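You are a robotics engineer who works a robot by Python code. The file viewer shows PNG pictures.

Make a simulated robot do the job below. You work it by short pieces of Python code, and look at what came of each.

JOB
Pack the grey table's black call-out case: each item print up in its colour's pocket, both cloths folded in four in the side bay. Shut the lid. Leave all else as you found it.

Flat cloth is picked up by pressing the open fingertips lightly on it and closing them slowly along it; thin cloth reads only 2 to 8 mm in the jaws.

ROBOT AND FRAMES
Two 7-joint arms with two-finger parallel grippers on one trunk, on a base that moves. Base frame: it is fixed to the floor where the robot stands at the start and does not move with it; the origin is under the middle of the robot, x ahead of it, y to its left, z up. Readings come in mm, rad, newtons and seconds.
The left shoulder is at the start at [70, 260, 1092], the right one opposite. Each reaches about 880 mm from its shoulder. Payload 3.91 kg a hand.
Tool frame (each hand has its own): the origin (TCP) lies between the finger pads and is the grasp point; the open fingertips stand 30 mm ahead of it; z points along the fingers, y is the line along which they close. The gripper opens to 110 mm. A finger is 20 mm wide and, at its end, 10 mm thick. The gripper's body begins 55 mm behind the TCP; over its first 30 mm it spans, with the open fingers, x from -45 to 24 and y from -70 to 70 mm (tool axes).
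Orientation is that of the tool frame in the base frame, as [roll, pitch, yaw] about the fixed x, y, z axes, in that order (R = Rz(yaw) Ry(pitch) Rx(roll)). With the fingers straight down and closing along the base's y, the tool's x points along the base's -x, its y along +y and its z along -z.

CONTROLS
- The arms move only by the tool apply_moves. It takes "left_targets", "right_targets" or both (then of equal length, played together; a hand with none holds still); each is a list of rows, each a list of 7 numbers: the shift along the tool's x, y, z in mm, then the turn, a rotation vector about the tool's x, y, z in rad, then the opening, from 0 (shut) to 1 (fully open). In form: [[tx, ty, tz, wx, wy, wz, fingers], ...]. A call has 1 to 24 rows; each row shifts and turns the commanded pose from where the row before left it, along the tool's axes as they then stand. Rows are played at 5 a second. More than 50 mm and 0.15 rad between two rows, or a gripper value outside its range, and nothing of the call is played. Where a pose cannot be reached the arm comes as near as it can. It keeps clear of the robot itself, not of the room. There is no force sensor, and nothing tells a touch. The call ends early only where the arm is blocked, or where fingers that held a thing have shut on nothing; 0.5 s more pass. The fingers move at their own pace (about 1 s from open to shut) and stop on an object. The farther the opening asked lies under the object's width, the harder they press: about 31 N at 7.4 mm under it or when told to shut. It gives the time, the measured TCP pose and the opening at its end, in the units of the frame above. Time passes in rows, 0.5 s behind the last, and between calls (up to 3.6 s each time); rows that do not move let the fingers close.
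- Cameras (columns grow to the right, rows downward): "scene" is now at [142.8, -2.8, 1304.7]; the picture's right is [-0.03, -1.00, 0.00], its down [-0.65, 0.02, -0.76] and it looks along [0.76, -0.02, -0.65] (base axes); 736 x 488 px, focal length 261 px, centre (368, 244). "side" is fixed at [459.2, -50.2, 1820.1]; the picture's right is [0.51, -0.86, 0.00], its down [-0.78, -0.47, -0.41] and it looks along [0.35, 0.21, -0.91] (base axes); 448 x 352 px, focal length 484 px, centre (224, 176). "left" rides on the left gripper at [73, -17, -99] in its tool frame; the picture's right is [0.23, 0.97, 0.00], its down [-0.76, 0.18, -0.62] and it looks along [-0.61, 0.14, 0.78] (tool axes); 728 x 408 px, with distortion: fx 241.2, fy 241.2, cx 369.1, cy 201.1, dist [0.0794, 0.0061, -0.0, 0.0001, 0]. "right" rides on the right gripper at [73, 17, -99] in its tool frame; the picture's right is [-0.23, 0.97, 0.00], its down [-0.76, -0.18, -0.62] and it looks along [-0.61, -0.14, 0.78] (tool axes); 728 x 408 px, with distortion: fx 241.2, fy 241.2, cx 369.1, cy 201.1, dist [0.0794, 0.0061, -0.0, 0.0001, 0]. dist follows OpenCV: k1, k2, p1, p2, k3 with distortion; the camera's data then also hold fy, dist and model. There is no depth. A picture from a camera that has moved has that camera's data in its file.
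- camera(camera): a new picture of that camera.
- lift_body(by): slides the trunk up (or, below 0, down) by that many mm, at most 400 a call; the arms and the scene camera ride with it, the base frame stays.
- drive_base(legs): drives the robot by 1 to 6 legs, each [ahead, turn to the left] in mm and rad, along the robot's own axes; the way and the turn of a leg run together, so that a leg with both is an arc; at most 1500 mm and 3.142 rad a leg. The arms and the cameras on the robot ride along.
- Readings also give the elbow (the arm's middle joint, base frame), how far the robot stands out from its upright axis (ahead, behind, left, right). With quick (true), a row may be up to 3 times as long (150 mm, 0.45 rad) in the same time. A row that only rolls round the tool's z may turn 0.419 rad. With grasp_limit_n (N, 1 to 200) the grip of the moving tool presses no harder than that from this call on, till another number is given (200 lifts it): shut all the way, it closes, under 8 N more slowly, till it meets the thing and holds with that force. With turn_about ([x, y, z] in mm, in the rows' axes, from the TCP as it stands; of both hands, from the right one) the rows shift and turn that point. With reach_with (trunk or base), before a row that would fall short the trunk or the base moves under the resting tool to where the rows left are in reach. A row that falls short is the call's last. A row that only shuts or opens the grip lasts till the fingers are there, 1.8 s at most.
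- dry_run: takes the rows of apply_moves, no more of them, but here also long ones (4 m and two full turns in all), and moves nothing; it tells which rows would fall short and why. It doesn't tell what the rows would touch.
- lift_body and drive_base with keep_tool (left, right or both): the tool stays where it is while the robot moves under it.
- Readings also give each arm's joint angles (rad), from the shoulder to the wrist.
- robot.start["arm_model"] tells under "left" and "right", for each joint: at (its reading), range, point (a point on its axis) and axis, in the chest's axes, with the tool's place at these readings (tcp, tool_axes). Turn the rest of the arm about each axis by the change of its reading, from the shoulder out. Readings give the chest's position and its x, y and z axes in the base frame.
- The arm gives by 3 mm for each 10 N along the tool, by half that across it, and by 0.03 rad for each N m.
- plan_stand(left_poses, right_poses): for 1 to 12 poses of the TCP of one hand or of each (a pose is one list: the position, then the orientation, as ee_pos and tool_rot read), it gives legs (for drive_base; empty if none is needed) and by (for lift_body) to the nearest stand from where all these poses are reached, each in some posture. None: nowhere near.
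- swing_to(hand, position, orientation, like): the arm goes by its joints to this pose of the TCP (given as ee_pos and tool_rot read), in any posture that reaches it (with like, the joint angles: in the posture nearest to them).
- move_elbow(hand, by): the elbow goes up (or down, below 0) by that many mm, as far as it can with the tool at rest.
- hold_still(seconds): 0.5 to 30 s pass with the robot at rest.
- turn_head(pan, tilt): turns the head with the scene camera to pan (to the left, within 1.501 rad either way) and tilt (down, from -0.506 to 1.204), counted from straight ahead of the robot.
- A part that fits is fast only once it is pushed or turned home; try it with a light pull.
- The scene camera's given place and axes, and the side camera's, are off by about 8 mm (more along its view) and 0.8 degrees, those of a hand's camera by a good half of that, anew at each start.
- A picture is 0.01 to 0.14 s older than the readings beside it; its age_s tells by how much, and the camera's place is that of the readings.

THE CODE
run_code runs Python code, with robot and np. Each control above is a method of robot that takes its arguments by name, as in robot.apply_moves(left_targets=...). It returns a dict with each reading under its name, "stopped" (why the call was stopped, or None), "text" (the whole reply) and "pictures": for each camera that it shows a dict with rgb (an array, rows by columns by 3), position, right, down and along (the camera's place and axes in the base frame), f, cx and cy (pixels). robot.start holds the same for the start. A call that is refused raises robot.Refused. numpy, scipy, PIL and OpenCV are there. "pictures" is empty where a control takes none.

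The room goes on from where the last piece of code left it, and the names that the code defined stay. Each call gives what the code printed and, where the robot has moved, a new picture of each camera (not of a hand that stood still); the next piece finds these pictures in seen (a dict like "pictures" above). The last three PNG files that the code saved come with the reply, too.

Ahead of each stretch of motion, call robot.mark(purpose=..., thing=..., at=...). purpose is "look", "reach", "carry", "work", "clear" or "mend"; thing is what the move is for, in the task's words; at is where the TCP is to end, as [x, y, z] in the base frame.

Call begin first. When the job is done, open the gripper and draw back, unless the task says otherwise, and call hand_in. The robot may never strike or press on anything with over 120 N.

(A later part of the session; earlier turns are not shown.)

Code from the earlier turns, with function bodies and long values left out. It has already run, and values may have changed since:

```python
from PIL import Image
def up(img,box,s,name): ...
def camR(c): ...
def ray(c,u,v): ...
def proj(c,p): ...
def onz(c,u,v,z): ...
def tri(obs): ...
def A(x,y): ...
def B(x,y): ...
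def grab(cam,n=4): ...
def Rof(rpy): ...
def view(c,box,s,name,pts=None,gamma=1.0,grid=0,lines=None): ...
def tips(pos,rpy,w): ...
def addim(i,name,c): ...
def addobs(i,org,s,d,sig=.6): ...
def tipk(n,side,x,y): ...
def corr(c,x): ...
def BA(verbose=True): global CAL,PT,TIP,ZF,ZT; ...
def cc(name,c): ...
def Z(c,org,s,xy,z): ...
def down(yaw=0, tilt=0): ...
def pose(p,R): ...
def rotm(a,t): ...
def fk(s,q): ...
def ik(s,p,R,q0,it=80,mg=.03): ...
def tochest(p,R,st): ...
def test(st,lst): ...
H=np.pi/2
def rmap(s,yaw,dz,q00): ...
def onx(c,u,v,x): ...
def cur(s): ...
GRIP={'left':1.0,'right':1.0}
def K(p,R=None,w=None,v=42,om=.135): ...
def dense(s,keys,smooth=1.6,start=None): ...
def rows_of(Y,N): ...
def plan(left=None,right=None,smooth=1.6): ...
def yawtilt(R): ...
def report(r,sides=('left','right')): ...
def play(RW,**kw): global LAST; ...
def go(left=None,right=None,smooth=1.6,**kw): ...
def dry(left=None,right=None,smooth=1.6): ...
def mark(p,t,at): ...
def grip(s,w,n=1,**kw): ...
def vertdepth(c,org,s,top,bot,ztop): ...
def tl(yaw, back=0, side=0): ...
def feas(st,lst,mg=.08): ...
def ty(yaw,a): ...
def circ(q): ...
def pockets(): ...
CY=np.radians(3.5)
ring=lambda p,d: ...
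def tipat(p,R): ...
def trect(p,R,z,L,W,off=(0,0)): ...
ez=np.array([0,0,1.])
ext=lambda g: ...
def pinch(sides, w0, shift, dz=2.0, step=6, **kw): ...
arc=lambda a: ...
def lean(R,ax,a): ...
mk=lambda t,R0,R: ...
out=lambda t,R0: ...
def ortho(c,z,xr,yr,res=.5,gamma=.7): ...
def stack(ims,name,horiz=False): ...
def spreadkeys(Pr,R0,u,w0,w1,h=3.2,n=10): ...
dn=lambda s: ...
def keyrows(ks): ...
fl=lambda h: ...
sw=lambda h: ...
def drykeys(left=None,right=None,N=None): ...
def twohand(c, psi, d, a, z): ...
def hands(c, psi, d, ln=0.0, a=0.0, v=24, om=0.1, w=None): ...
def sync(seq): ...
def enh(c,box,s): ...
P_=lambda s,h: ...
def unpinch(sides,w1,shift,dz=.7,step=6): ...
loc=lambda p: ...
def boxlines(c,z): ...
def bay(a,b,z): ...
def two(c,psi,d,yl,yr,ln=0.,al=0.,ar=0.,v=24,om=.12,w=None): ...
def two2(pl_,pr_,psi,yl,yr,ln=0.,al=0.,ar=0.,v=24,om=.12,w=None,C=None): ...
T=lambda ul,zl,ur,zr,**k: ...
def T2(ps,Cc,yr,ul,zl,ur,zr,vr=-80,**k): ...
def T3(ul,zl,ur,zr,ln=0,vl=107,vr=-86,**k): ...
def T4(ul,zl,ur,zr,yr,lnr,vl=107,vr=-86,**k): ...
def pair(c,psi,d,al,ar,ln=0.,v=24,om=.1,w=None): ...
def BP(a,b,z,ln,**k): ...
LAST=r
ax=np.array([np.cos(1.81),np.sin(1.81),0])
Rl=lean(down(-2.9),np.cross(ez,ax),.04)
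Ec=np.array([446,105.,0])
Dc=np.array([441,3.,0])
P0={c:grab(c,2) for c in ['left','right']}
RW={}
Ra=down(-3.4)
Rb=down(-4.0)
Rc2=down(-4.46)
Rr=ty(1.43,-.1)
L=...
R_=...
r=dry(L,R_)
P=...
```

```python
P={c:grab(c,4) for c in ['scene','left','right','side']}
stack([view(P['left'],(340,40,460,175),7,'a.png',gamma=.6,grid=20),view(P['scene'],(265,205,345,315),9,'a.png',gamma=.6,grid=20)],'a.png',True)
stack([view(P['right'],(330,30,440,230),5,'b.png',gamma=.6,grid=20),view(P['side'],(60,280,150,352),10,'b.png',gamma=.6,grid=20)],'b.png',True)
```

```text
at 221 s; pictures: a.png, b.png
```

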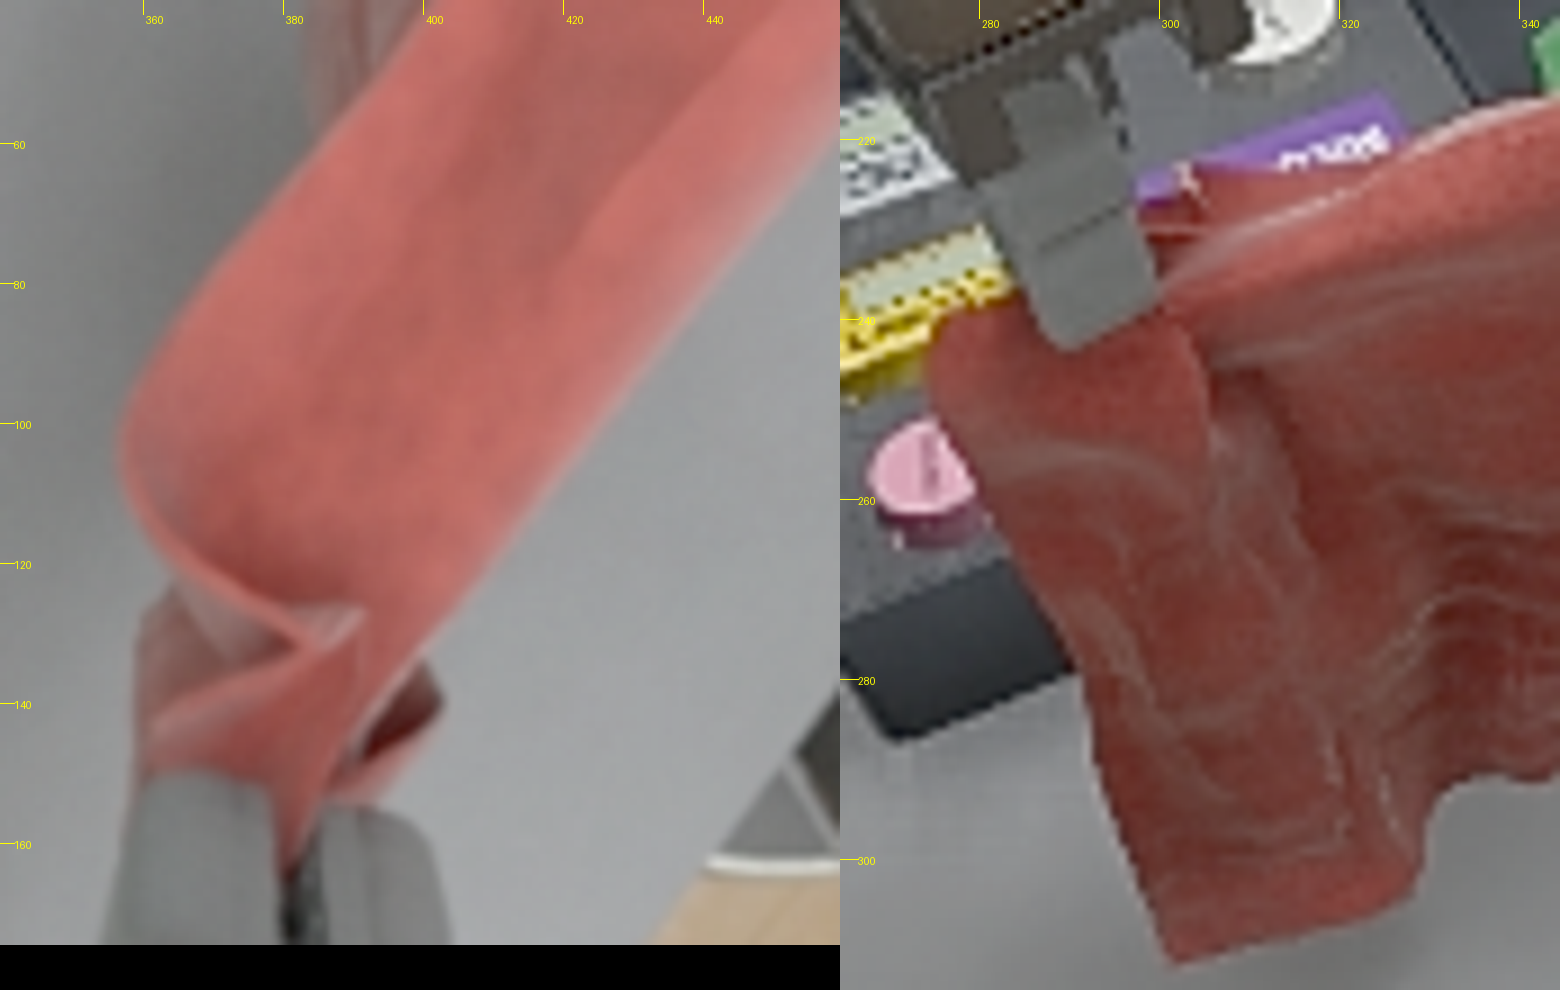

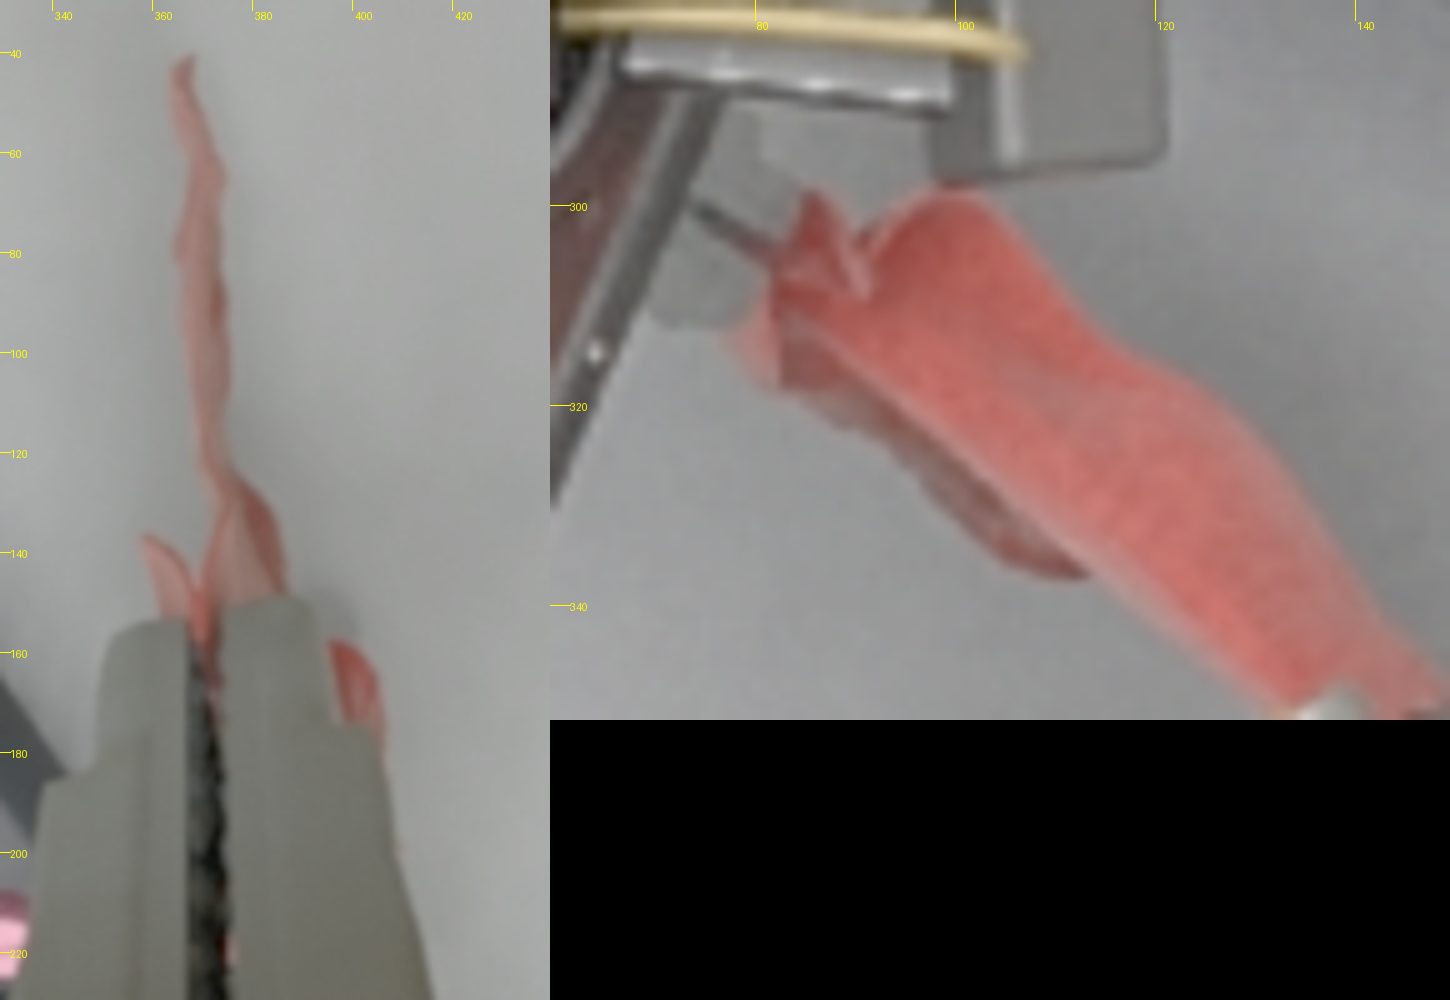

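```python
S=cc('scene',P['scene']); Rc_=cc('right',P['right'])
view(P['scene'],(280,250,420,320),8,'a.png',gamma=.7,grid=20)
print(tri([(S,399,276),(Rc_,367,41)]))
tl_=cur('left')[0]+cur('left')[1][:,2]*30; tr_=cur('right')[0]+cur('right')[1][:,2]*30; print(tl_,tr_)
d=ray(S,301,311); 
for off in (-30,-15,0,15):
    n=np.array([np.cos(-.1),np.sin(-.1),0]); t=((tl_-S['position'])@n+off)/(d@n); print(off,S['position']+d*t)
st=(21.5,256.6,-.424,1190)
psh=.1; C3=np.array([415,60,0.])
uu=np.array([np.cos(psh),np.sin(psh),0]); vv=np.array([-np.sin(psh),np.cos(psh),0])
a=pair(C3+ez*804,psh-H,91,.2,.13)
print(feas(st,[('l','left',a[0]['p'],a[0]['R']),('r','right',a[1]['p'],a[1]['R'])]))
print([j['range'] for j in robot.start['arm_model']['left']['joints']] if 'joints' in robot.start['arm_model']['left'] else robot.start['arm_model']['left'])
```

```text
(array([426.3,  17. , 857.7]), [array([0.2, 0.1]), array([-0.2,  0.4])])
[ 450.4  213.9 1067.7] [ 432.    30.8 1073.2]
-30 [423.7 248.9 880.8]
-15 [439.  251.2 853.6]
0 [454.3 253.5 826.3]
15 [469.7 255.9 799. ]
[('r', 3)]
{'at': [2.58344, 0.39165, -2.49774, 1.36537, -1.45997, 0.95138, 2.14675], 'range': [[-1.15192, 2.96706], [-0.40143, 2.56563], [-2.56563, 2.56563], [0.03491, 2.51327], [-1.46608, 1.46608], [-2.00713, 2.00713], [-3.00197, 3.00197]], 'point': [[69.8, 187.7, 0.1], [69.8, 260.1, 0.1], [125.3, 303.4, 89.1], [279.8, 387.3, 289.7], [494.4, 294.4, 300.0], [528.8, 347.4, 255.0], [528.8, 347.4, 200.0]], 'axis': [[0.0, -1.0, -0.0001], [-0.8483, 0.0, 0.5295], [-0.4894, -0.3817, -0.7841], [0.3476, 0.7392, -0.5768], [-0.3159, -0.4869, -0.8143], [-0.8389, 0.5443, 0.0001], [-0.0001, -0.0003, 1.0]], 'slides': [False, False, False, False, False, False, False], 'tcp': [528.8, 347.4, 65.0], 'tool_axes': [[-1.0, -0.0005, -0.0001], [-0.0005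, 1.0, 0.0003], [0.0001, 0.0003, -1.0]]}
at 221 s; pictures: a.png
```

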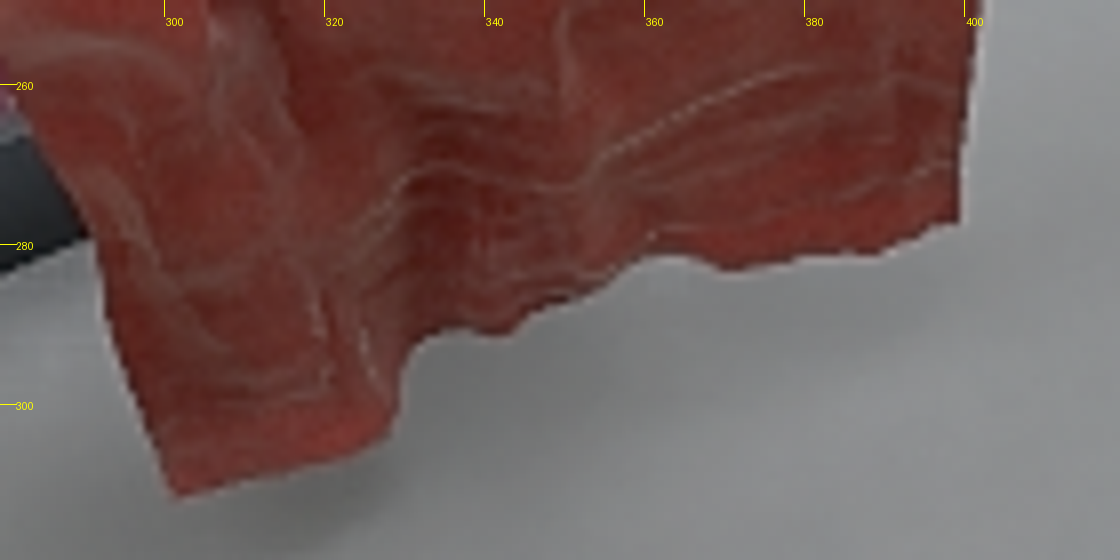

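```python
psh=.2; C3=np.array([408,60,0.]); sl,sr=213,215
a=pair(C3+ez*804,psh-H,91,.2,.13)
print(feas(st,[('l','left',a[0]['p'],a[0]['R']),('r','right',a[1]['p'],a[1]['R'])]))
def T5(ul,zl,ur,zr,ln=0,vl=93,vr=-101,al=0.,ar=.08,**k): return two2((ul,vl,803+zl),(ur,vr,803+zr),psh,.35-np.pi,0,ln,al,ar,C=C3,**k)
seq=[T5(120,sl+24,120,sr+24,ln=-.1,v=22),T5(112,sl+2,112,sr+2,ln=-.1,v=12),T5(35,sl-35,35,sr-35,ln=-.05,v=18),T5(-72,sl-130,-72,sr-130,v=20)]
L,R_=sync(seq); r=dry(L,R_)
if 'every row' in r['text']:
    mark('work','red cloth',L[-1]['p'])
    go(L,R_)
    P={c:grab(c,3) for c in ['scene','left','right','side']}
    stack([ortho(cc(c,P[c]),805,(280,580),(-110,240),res=.6) for c in ('scene','left','right')],'a.png',True)
```

```text
[]
dry 21 every row is in reach
left [318.1 138.  915.7] rpy0 [-0.006, -0.007, 2.121] w 2.2 q [1.94, -0.13, -2.0, 2.24, -0.98, 0.02, 0.14]
right [357.7 -56.6 917.6] rpy0 [-0.004, -0.072, 1.767] w 2.5 q [1.9, 0.35, -2.1, 2.08, -1.0, 0.11, 1.04]
t 225.7 stopped None chest [21.1, 256.6, 1191.1]
at 226 s; pictures: scene, right, left, side, a.png
```

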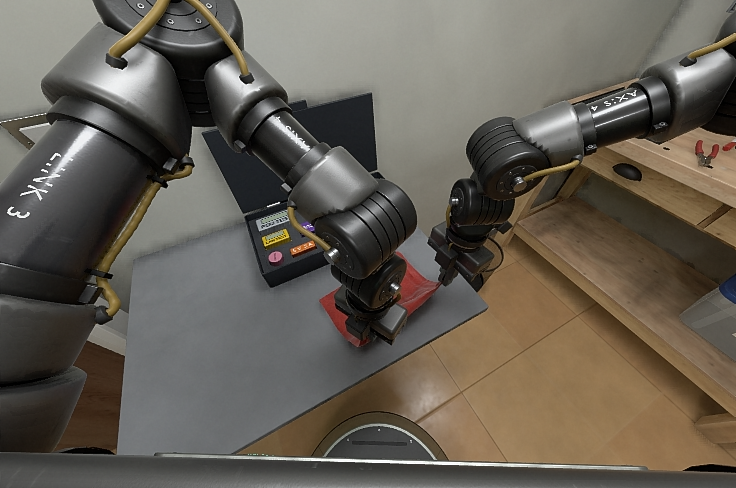

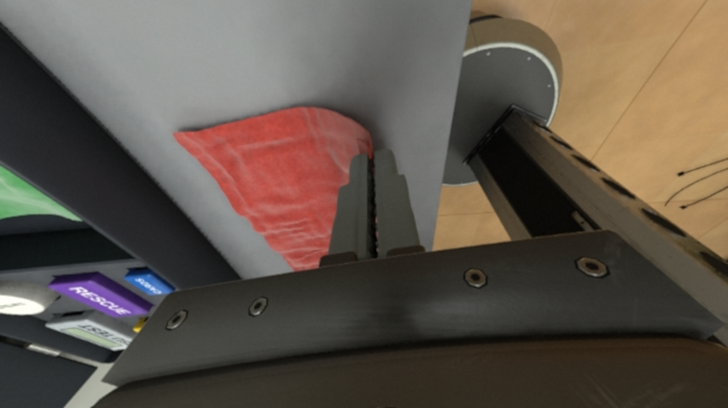

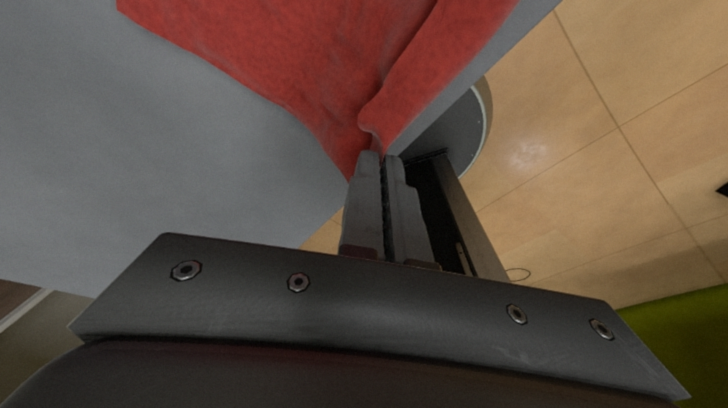

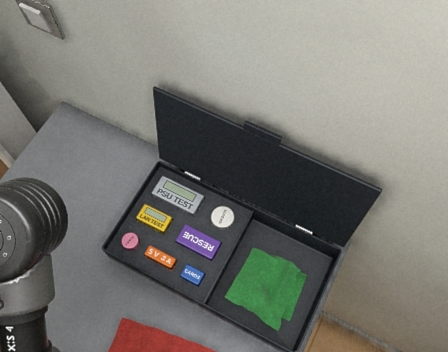

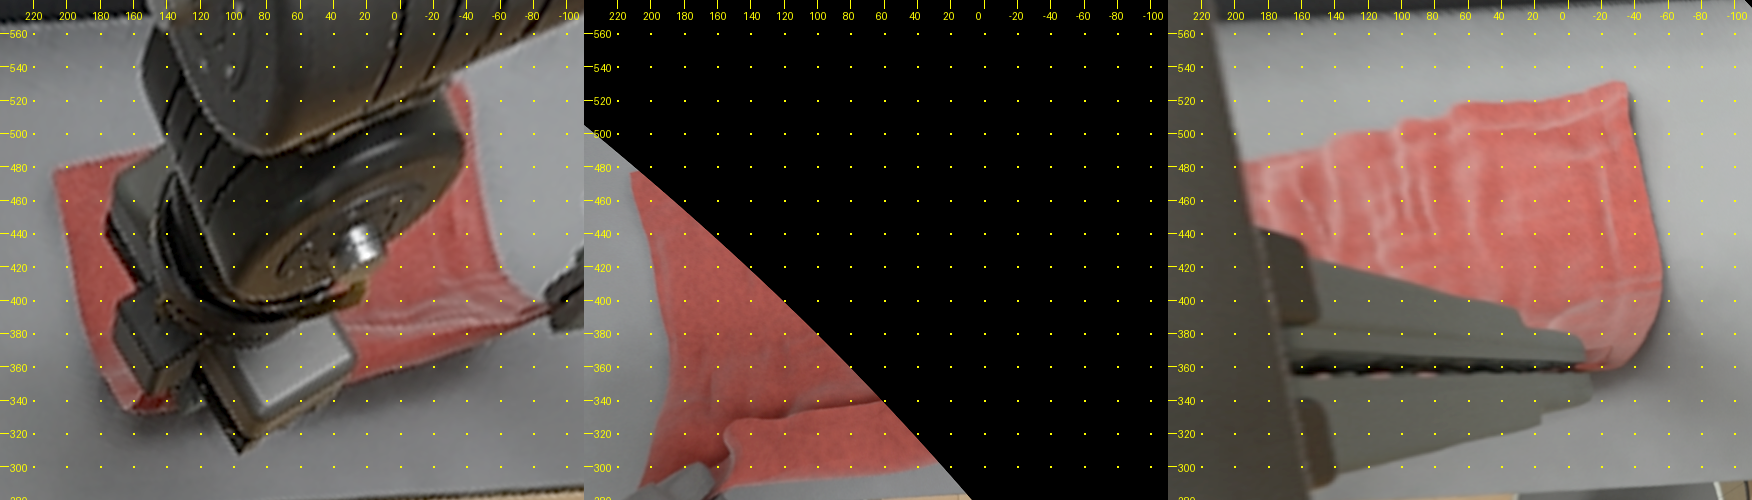

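```python
seq=[T5(-30,76,-32,72,v=16),T5(14,54,8,50,vl=95,v=16),T5(44,22,38,20,vl=97,v=14),T5(52,5,45,5,vl=98,ar=.05,v=10)]
L,R_=sync(seq); r=dry(L,R_)
if 'every row' in r['text']:
    mark('work','red cloth',L[-1]['p'])
    go(L,R_)
    P={c:grab(c,3) for c in ['scene','left','right','side']}
    stack([ortho(cc(c,P[c]),806,(310,560),(-90,240),res=.55) for c in ('scene','left','right')],'a.png',True)
```

```text
dry 13 every row is in reach
left [439.8 166.3 837.9] rpy0 [0.002, -0.002, 2.119] w 2.2 q [1.77, 0.12, -2.22, 2.01, -0.92, -0.06, -0.35]
right [472.2 -30.9 838.2] rpy0 [-0.002, -0.054, 1.775] w 2.5 q [1.71, 0.08, -2.18, 1.52, -0.94, 0.21, 0.82]
t 228.9 stopped None chest [21.2, 256.9, 1190.5]
at 229 s; pictures: scene, right, left, side, a.png
```

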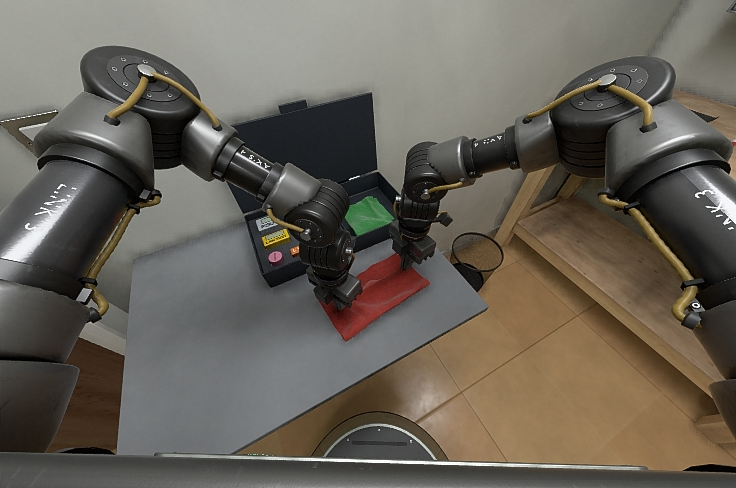

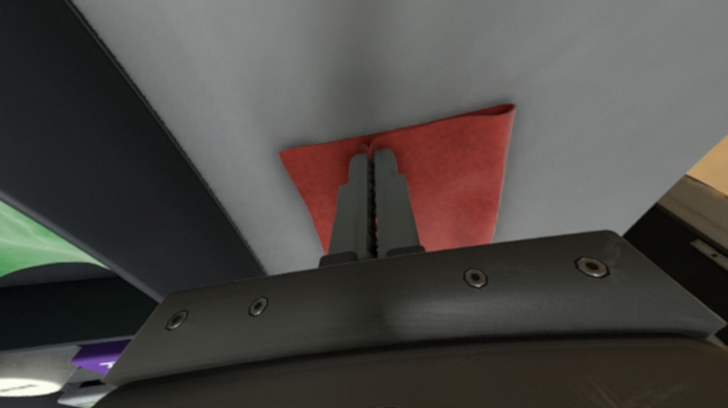

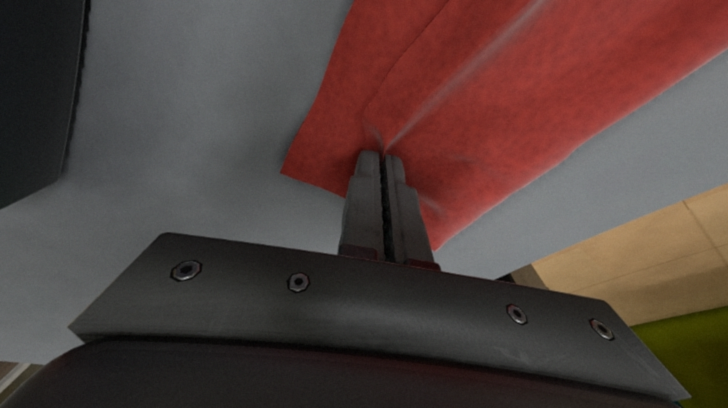

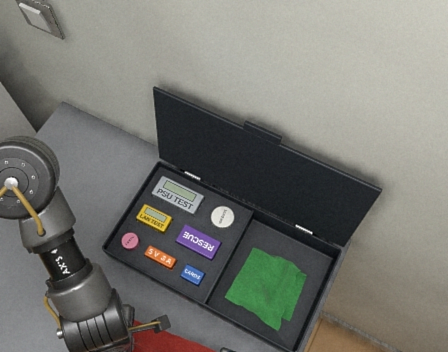

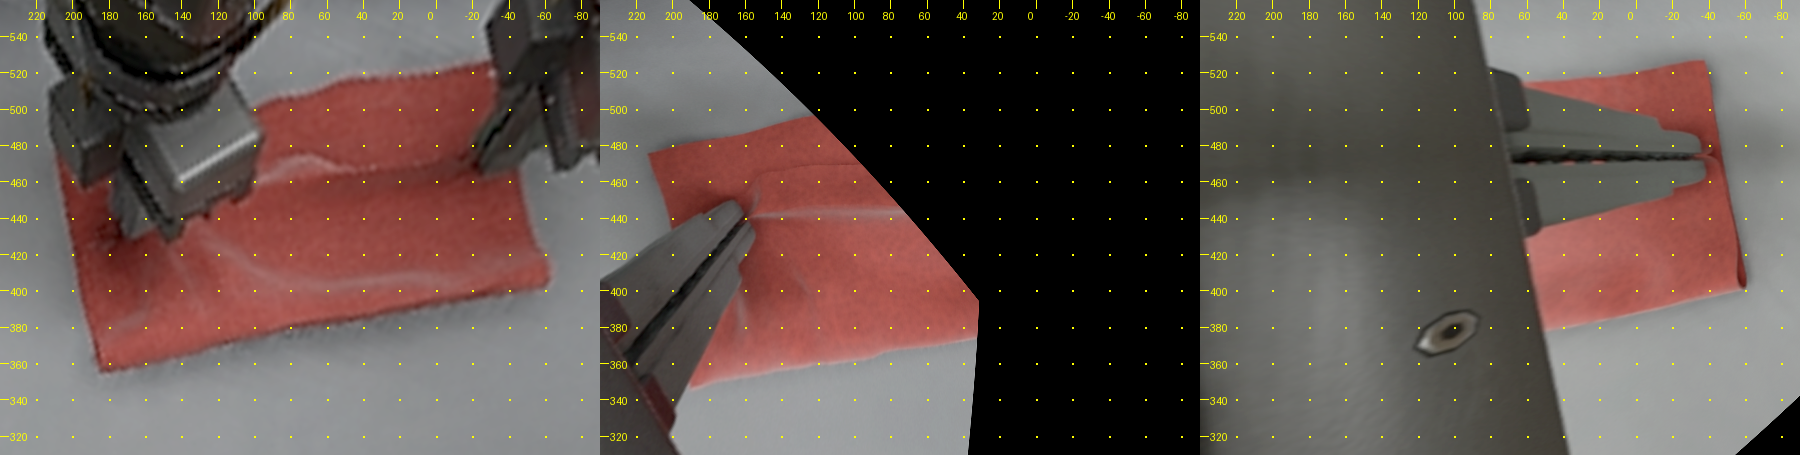

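```python
L,R_=sync([T5(52,-.5,45,-.2,vl=98,ar=.04,v=6)])
go(L,R_)
RW={}
for s,w1 in (('left',36),('right',40)):
    prev=4; rows=[]
    for i,w in enumerate(np.linspace(10,w1,6)):
        rows.append([0,float(-.5*(w-prev)),.6 if i==0 else 0,0,0,0,float(w/110)]); prev=w
    RW[s]=rows
play(RW)
uu=np.array([np.cos(psh),np.sin(psh),0]); vv=np.array([-np.sin(psh),np.cos(psh),0])
pl_,Rl=cur('left'); pr_,Rr=cur('right')
Cm=C3+uu*34+vv*8; psd=psh-H
hl,hr,_,_=pair(Cm+ez*872,psd,110,.2,.13)
L=[K(pl_+ez*35,None,None,v=14),K(pl_+ez*70+uu*30-vv*15,down(2.5),48,v=14,om=.12),K(hl['p'],hl['R'],48,v=14,om=.11)]
R_=[K(pr_+ez*35,None,None,v=14),K(pr_+ez*70-uu*60+vv*15,ty(1.1,-.1),48,v=20,om=.135),K(hr['p'],hr['R'],48,v=20,om=.135)]
r=dry(L,R_)
if 'every row' in r['text']:
    mark('reach','red cloth',hl['p'])
    go(L,R_)
    P={c:grab(c,3) for c in ['scene','left','right','side']}
    stack([ortho(cc(c,P[c]),805,(310,560),(-90,240),res=.55) for c in ('scene','left','right')],'a.png',True)
```

```text
left [439.1 166.6 833.5] rpy0 [0.002, 0.0, 2.126] w 2.2 q [1.74, 0.14, -2.18, 2.01, -0.97, -0.08, -0.35]
right [472.5 -31.1 833.8] rpy0 [-0.002, -0.04, 1.775] w 2.5 q [1.71, 0.07, -2.18, 1.52, -0.95, 0.2, 0.82]
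t 230.1 stopped None chest [21.0, 257.0, 1188.1]
left [452.5 175.2 832.3] rpy0 [0.002, 0.002, 2.126] w 36.2 q [1.74, 0.17, -2.19, 2.0, -0.96, -0.08, -0.4]
right [489.5 -27.4 832.8] rpy0 [-0.0, -0.038, 1.775] w 40.1 q [1.7, 0.03, -2.19, 1.43, -0.95, 0.24, 0.78]
t 231.7 stopped None chest [20.7, 257.1, 1188.1]
dry 16 every row is in reach
left [499.5  86.8 900.8] rpy0 [-0.0, -0.199, -2.943] w 47.3 q [1.74, 0.14, -1.97, 1.56, -1.09, 0.34, 0.52]
right [383.   63.  901.5] rpy0 [0.002, -0.129, 0.196] w 47.2 q [1.73, 0.06, -1.87, 2.05, -1.21, -0.12, 2.9]
t 235.3 stopped None chest [21.3, 256.7, 1191.0]
at 235 s; pictures: scene, right, left, side, a.png
```

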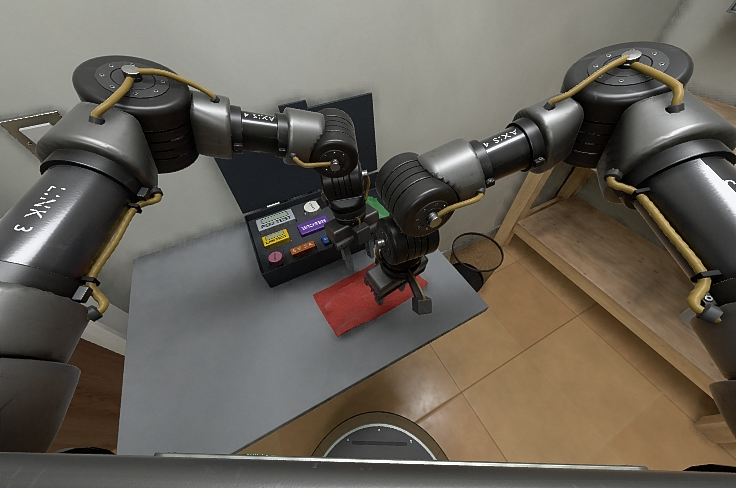

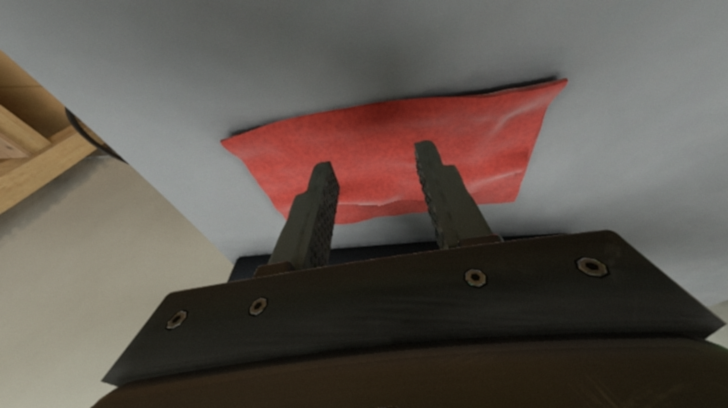

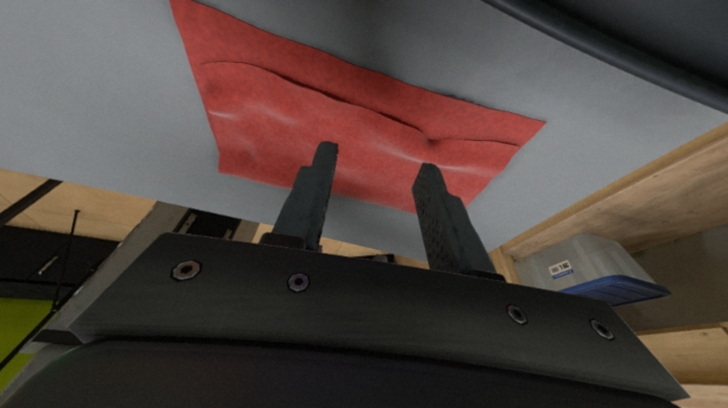

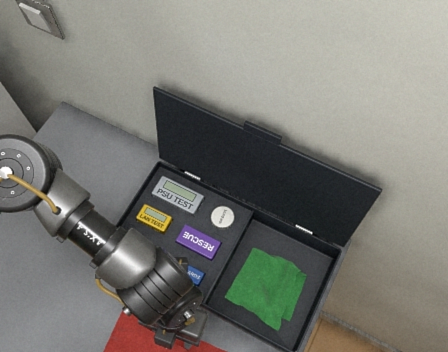

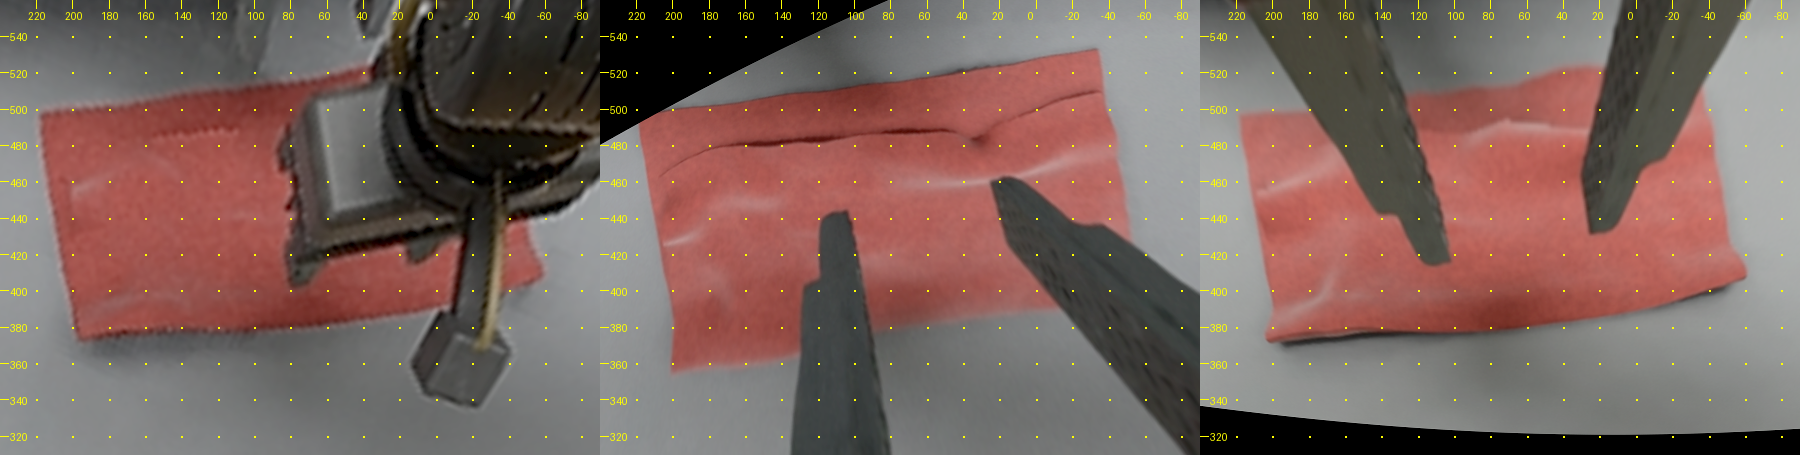

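```python
ps=.138; O=np.array([515.5,92,0.]); u3=np.array([np.cos(ps),np.sin(ps),0]); v3=np.array([-np.sin(ps),np.cos(ps),0])
F=lambda a,b,z:O+u3*a+v3*b+ez*z
Rl=down(ps+.04-np.pi); Rl2=down(ps-.04-np.pi); Rr=down(ps+.04)
def seg(p,R,w,t): 
    k=K(p,R,w,v=1e3,om=10); k['t']=t; return k
L=[seg(F(-35,70,885),Rl,66,3.2),seg(F(-50,75,846),Rl,66,2.4),seg(F(-50,75,831.4),Rl,66,2),seg(F(-50,75,831.4),Rl,66,1.4),seg(F(-31,75,831.4),Rl2,66,3),seg(F(-31,75,831.4),Rl2,66,1.4),seg(F(-31,75,860),Rl2,66,1.6)]
R_=[seg(F(-85,-78,885),Rr,66,3.2),seg(F(-49,-75,846),Rr,66,2.4),seg(F(-49,-75,831.6),Rr,66,2),seg(F(-49,-75,831.6),Rr,66,1.4),seg(F(-33,-75,831.6),Rr,66,3),seg(F(-33,-75,831.6),Rr,66,1.4),seg(F(-33,-75,860),Rr,66,1.6)]
r=dry(L,R_)
if 'every row' in r['text']:
    mark('work','red cloth',L[4]['p'])
    go(L,R_,smooth=1.3)
    P={c:grab(c,3) for c in ['scene','left','right','side']}
    stack([ortho(cc(c,P[c]),805,(310,570),(-90,240),res=.55) for c in ('scene','left','right')],'a.png',True)
```

```text
dry 17 every row is in reach
left [475.2 162.1 861.1] rpy0 [-0.002, -0.002, -3.048] w 65.3 q [1.72, 0.22, -2.05, 1.93, -1.1, -0.01, 0.63]
right [493.4  13.6 860.1] rpy0 [-0.0, 0.0, 0.178] w 65.2 q [1.65, -0.02, -1.98, 1.41, -1.17, 0.14, 2.39]
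t 239.2 stopped None chest [21.6, 256.8, 1193.0]
at 239 s; pictures: scene, right, left, side, a.png
```

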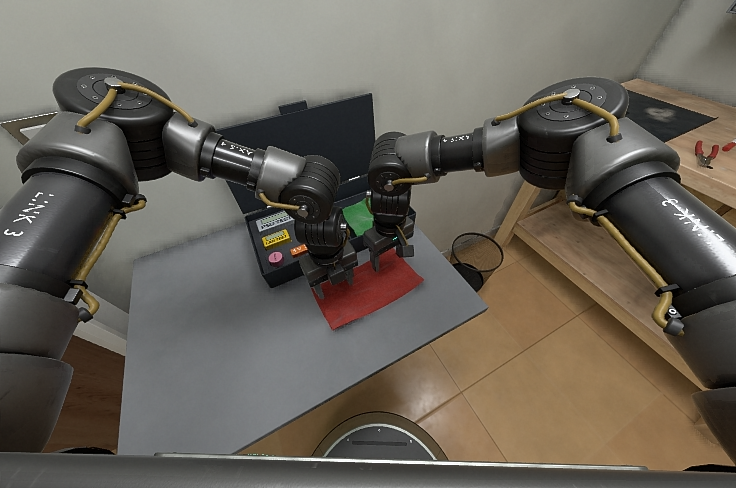

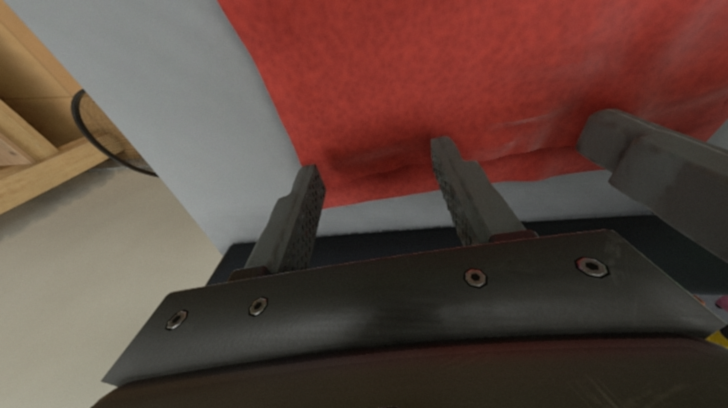

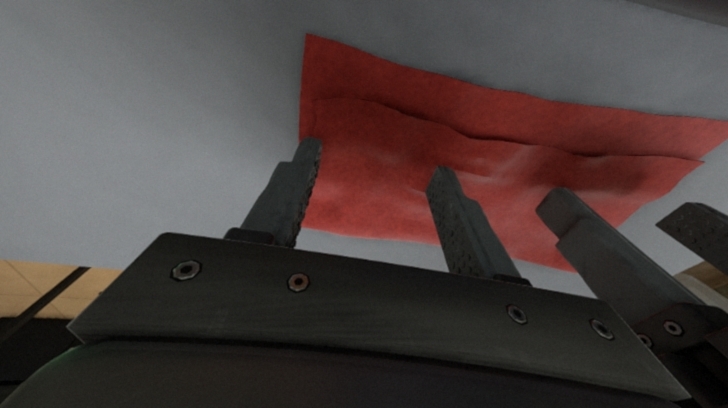

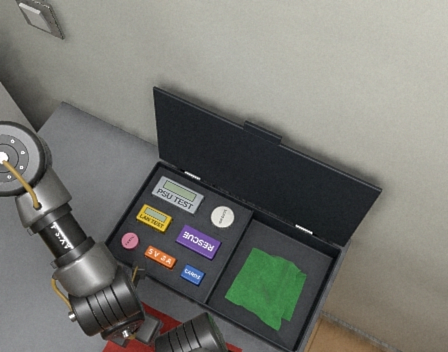

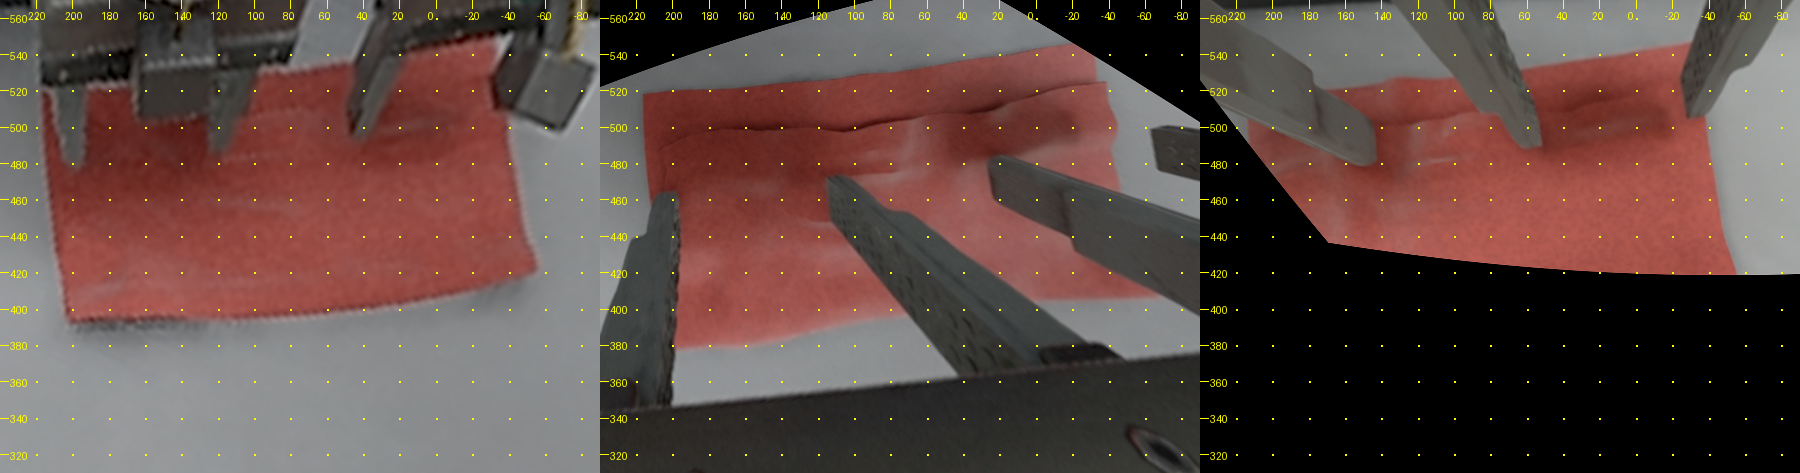

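```python
A_=np.array([398,75,0.]); B_=np.array([531.5,93,0.]); e_=(B_-A_)/np.linalg.norm(B_-A_); psd=np.arctan2(e_[1],e_[0])-H+.01
tr_=A_+e_*14; tl_=B_-e_*26
Rl=ty(-H+psd,-.17); Rr=ty(H+psd,-.13)
L=[seg(tipat(tl_+[-5,62,845],Rl),Rl,54,3),seg(tipat(tl_+[0,8,835],Rl),Rl,48,2.6),K(tipat(tl_+ez*816,Rl),Rl,48,v=14),K(tipat(tl_+ez*803.6,Rl),Rl,48,v=9)]
R_=[seg(tipat(tr_+[5,-58,845],Rr),Rr,54,3),seg(tipat(tr_+[0,-8,835],Rr),Rr,48,2.6),K(tipat(tr_+ez*816,Rr),Rr,48,v=14),K(tipat(tr_+ez*803.8,Rr),Rr,48,v=9)]
r=dry(L,R_)
if 'every row' in r['text']:
    mark('reach','red cloth',L[-1]['p'])
    go(L,R_)
    P={c:grab(c,3) for c in ['left','right']}
    stack([view(P['left'],(260,80,500,240),4,'a.png',gamma=.7),view(P['right'],(250,80,490,240),4,'a.png',gamma=.7)],'a.png',True)
    stack([ortho(cc(c,P[c]),805,(360,570),(-90,240),res=.45) for c in ('left','right')],'b.png',True)
```

```text
dry 11 every row is in reach
left [510.3  90.1 832.8] rpy0 [0.004, -0.169, -2.994] w 47.7 q [1.63, 0.11, -2.05, 1.47, -1.04, 0.26, 0.4]
right [407.4  76.2 833.6] rpy0 [-0.002, -0.127, 0.149] w 48.2 q [1.6, -0.01, -1.95, 1.86, -1.16, -0.2, 2.82]
t 241.8 stopped None chest [21.0, 257.0, 1189.0]
at 242 s; pictures: scene, right, left, side, a.png, b.png
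```

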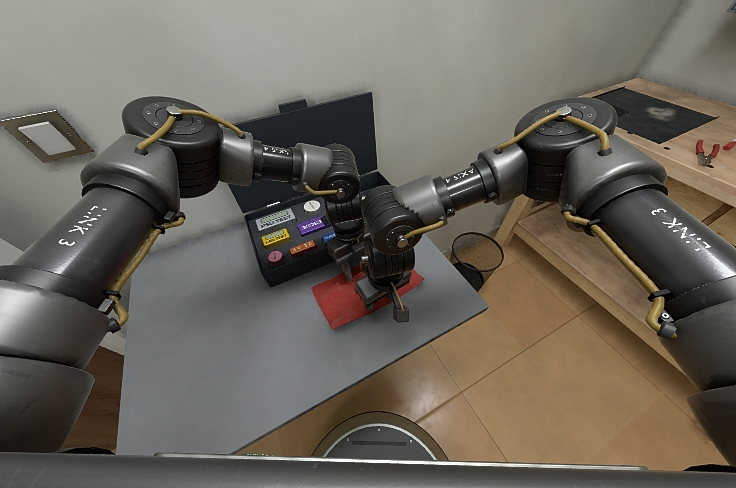

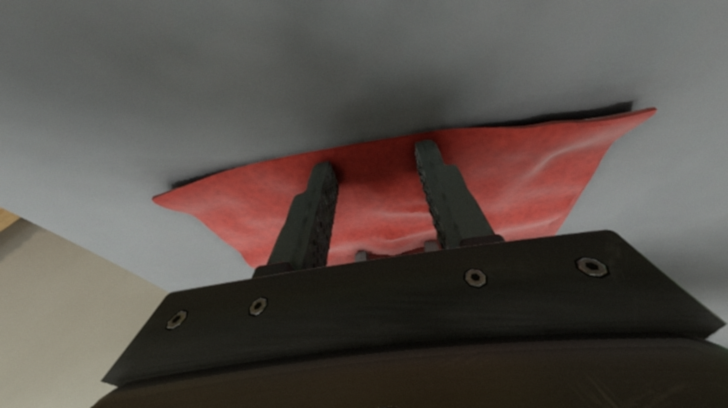

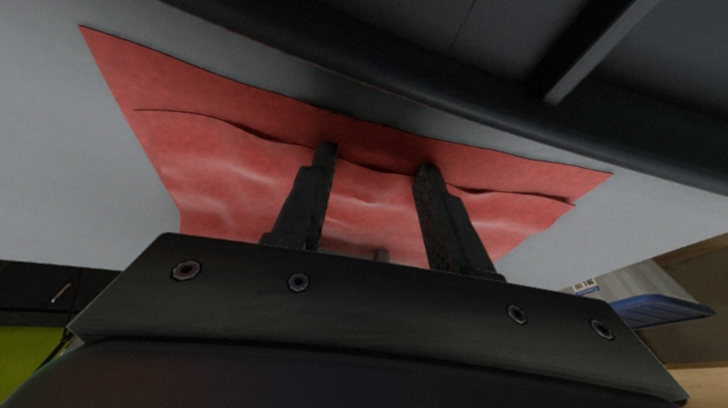

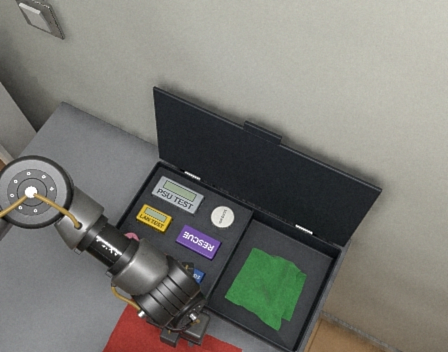

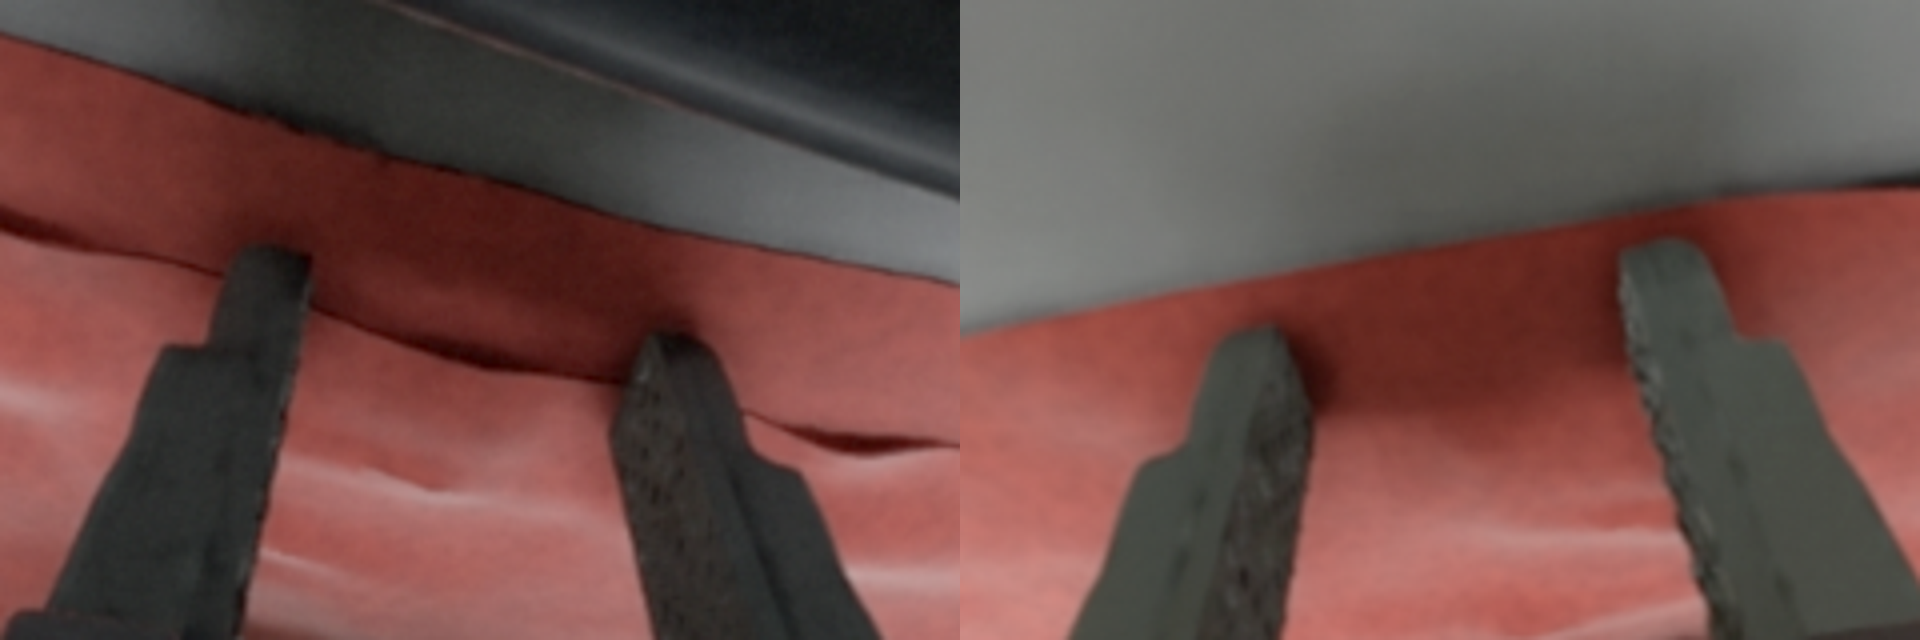

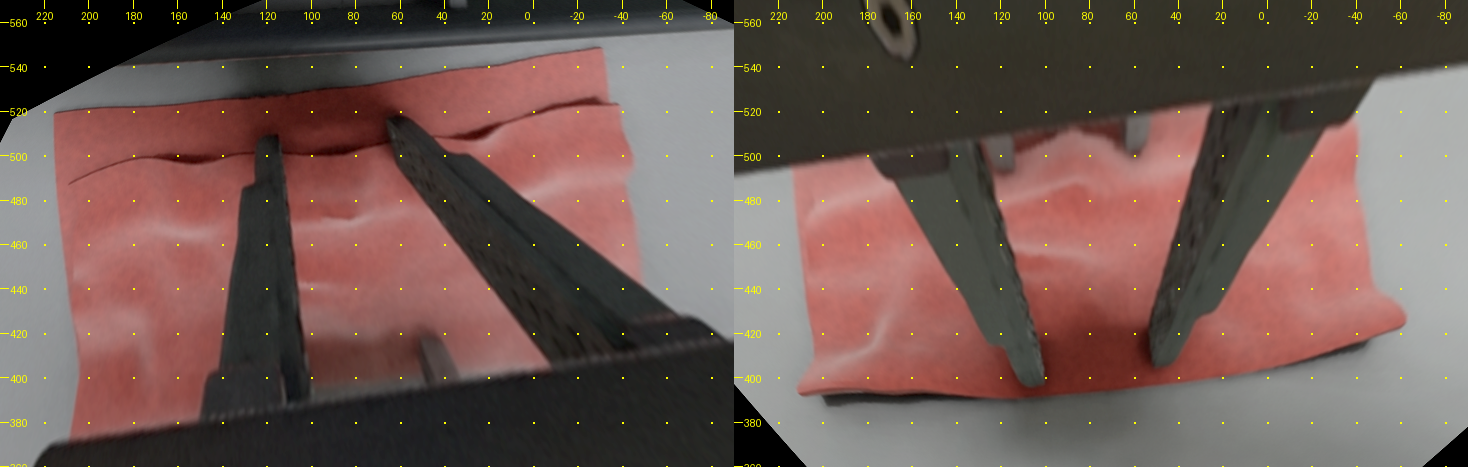

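```python
mark('work','red cloth',cur('left')[0])
pinch(['left','right'],48,{},dz=2)
if LAST['left_gripper_width']>1.5 and LAST['right_gripper_width']>1.5:
    pl_,Rl=cur('left'); pr_,Rr=cur('right'); tl_=pl_+Rl[:,2]*30; tr_=pr_+Rr[:,2]*30
    Cg=(tl_+tr_)/2; dg=np.linalg.norm(tl_-tr_); print(Cg,dg)
    seq=[pair(Cg+ez*40,psd,dg,.16,.13,v=14),pair(Cg+ez*130,psd+.1,dg,.14,.13,v=22),pair([485,55,985],-.65,dg,.13,.13,v=26,om=.11),pair([505,45,1010],CY,dg,.13,.13,v=26,om=.11)]
    L,R_=sync(seq); r=dry(L,R_)
    if 'every row' in r['text']:
        mark('carry','red cloth',L[-1]['p'])
        go(L,R_)
        P={c:grab(c,2) for c in ['scene','left','right']}
        a=view(P['scene'],(290,160,450,300),6,'a.png',gamma=.7,grid=20)
        stack([view(P['left'],(280,0,480,260),4,'b.png',gamma=.7,grid=20),view(P['right'],(280,0,480,260),4,'b.png',gamma=.7,grid=20)],'b.png',True)
```

```text
left [509.8  89.8 832.6] rpy0 [0.002, -0.168, -2.992] w 4.0 q [1.63, 0.1, -2.05, 1.47, -1.04, 0.26, 0.4]
right [407.3  76.5 832.6] rpy0 [-0.006, -0.131, 0.149] w 4.0 q [1.59, -0.01, -1.96, 1.86, -1.16, -0.21, 2.82]
t 249.6 stopped None chest [20.6, 257.2, 1189.0]
[458.   83.  802.9] 94.42398598091887
dry 22 every row is in reach
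left [ 502.5   96.6 1037.6] rpy0 [0.001, -0.133, -1.512] w 3.8 q [1.98, 0.23, -1.79, 1.8, -1.24, 0.29, 2.1]
right [ 509.1   -7.7 1038.1] rpy0 [0.002, -0.134, 1.631] w 4.0 q [2.02, 0.06, -1.99, 1.42, -1.13, 0.59, 0.9]
t 254.3 stopped None chest [21.2, 256.8, 1190.4]
at 255 s; pictures: scene, right, left, side, a.png, b.png
```

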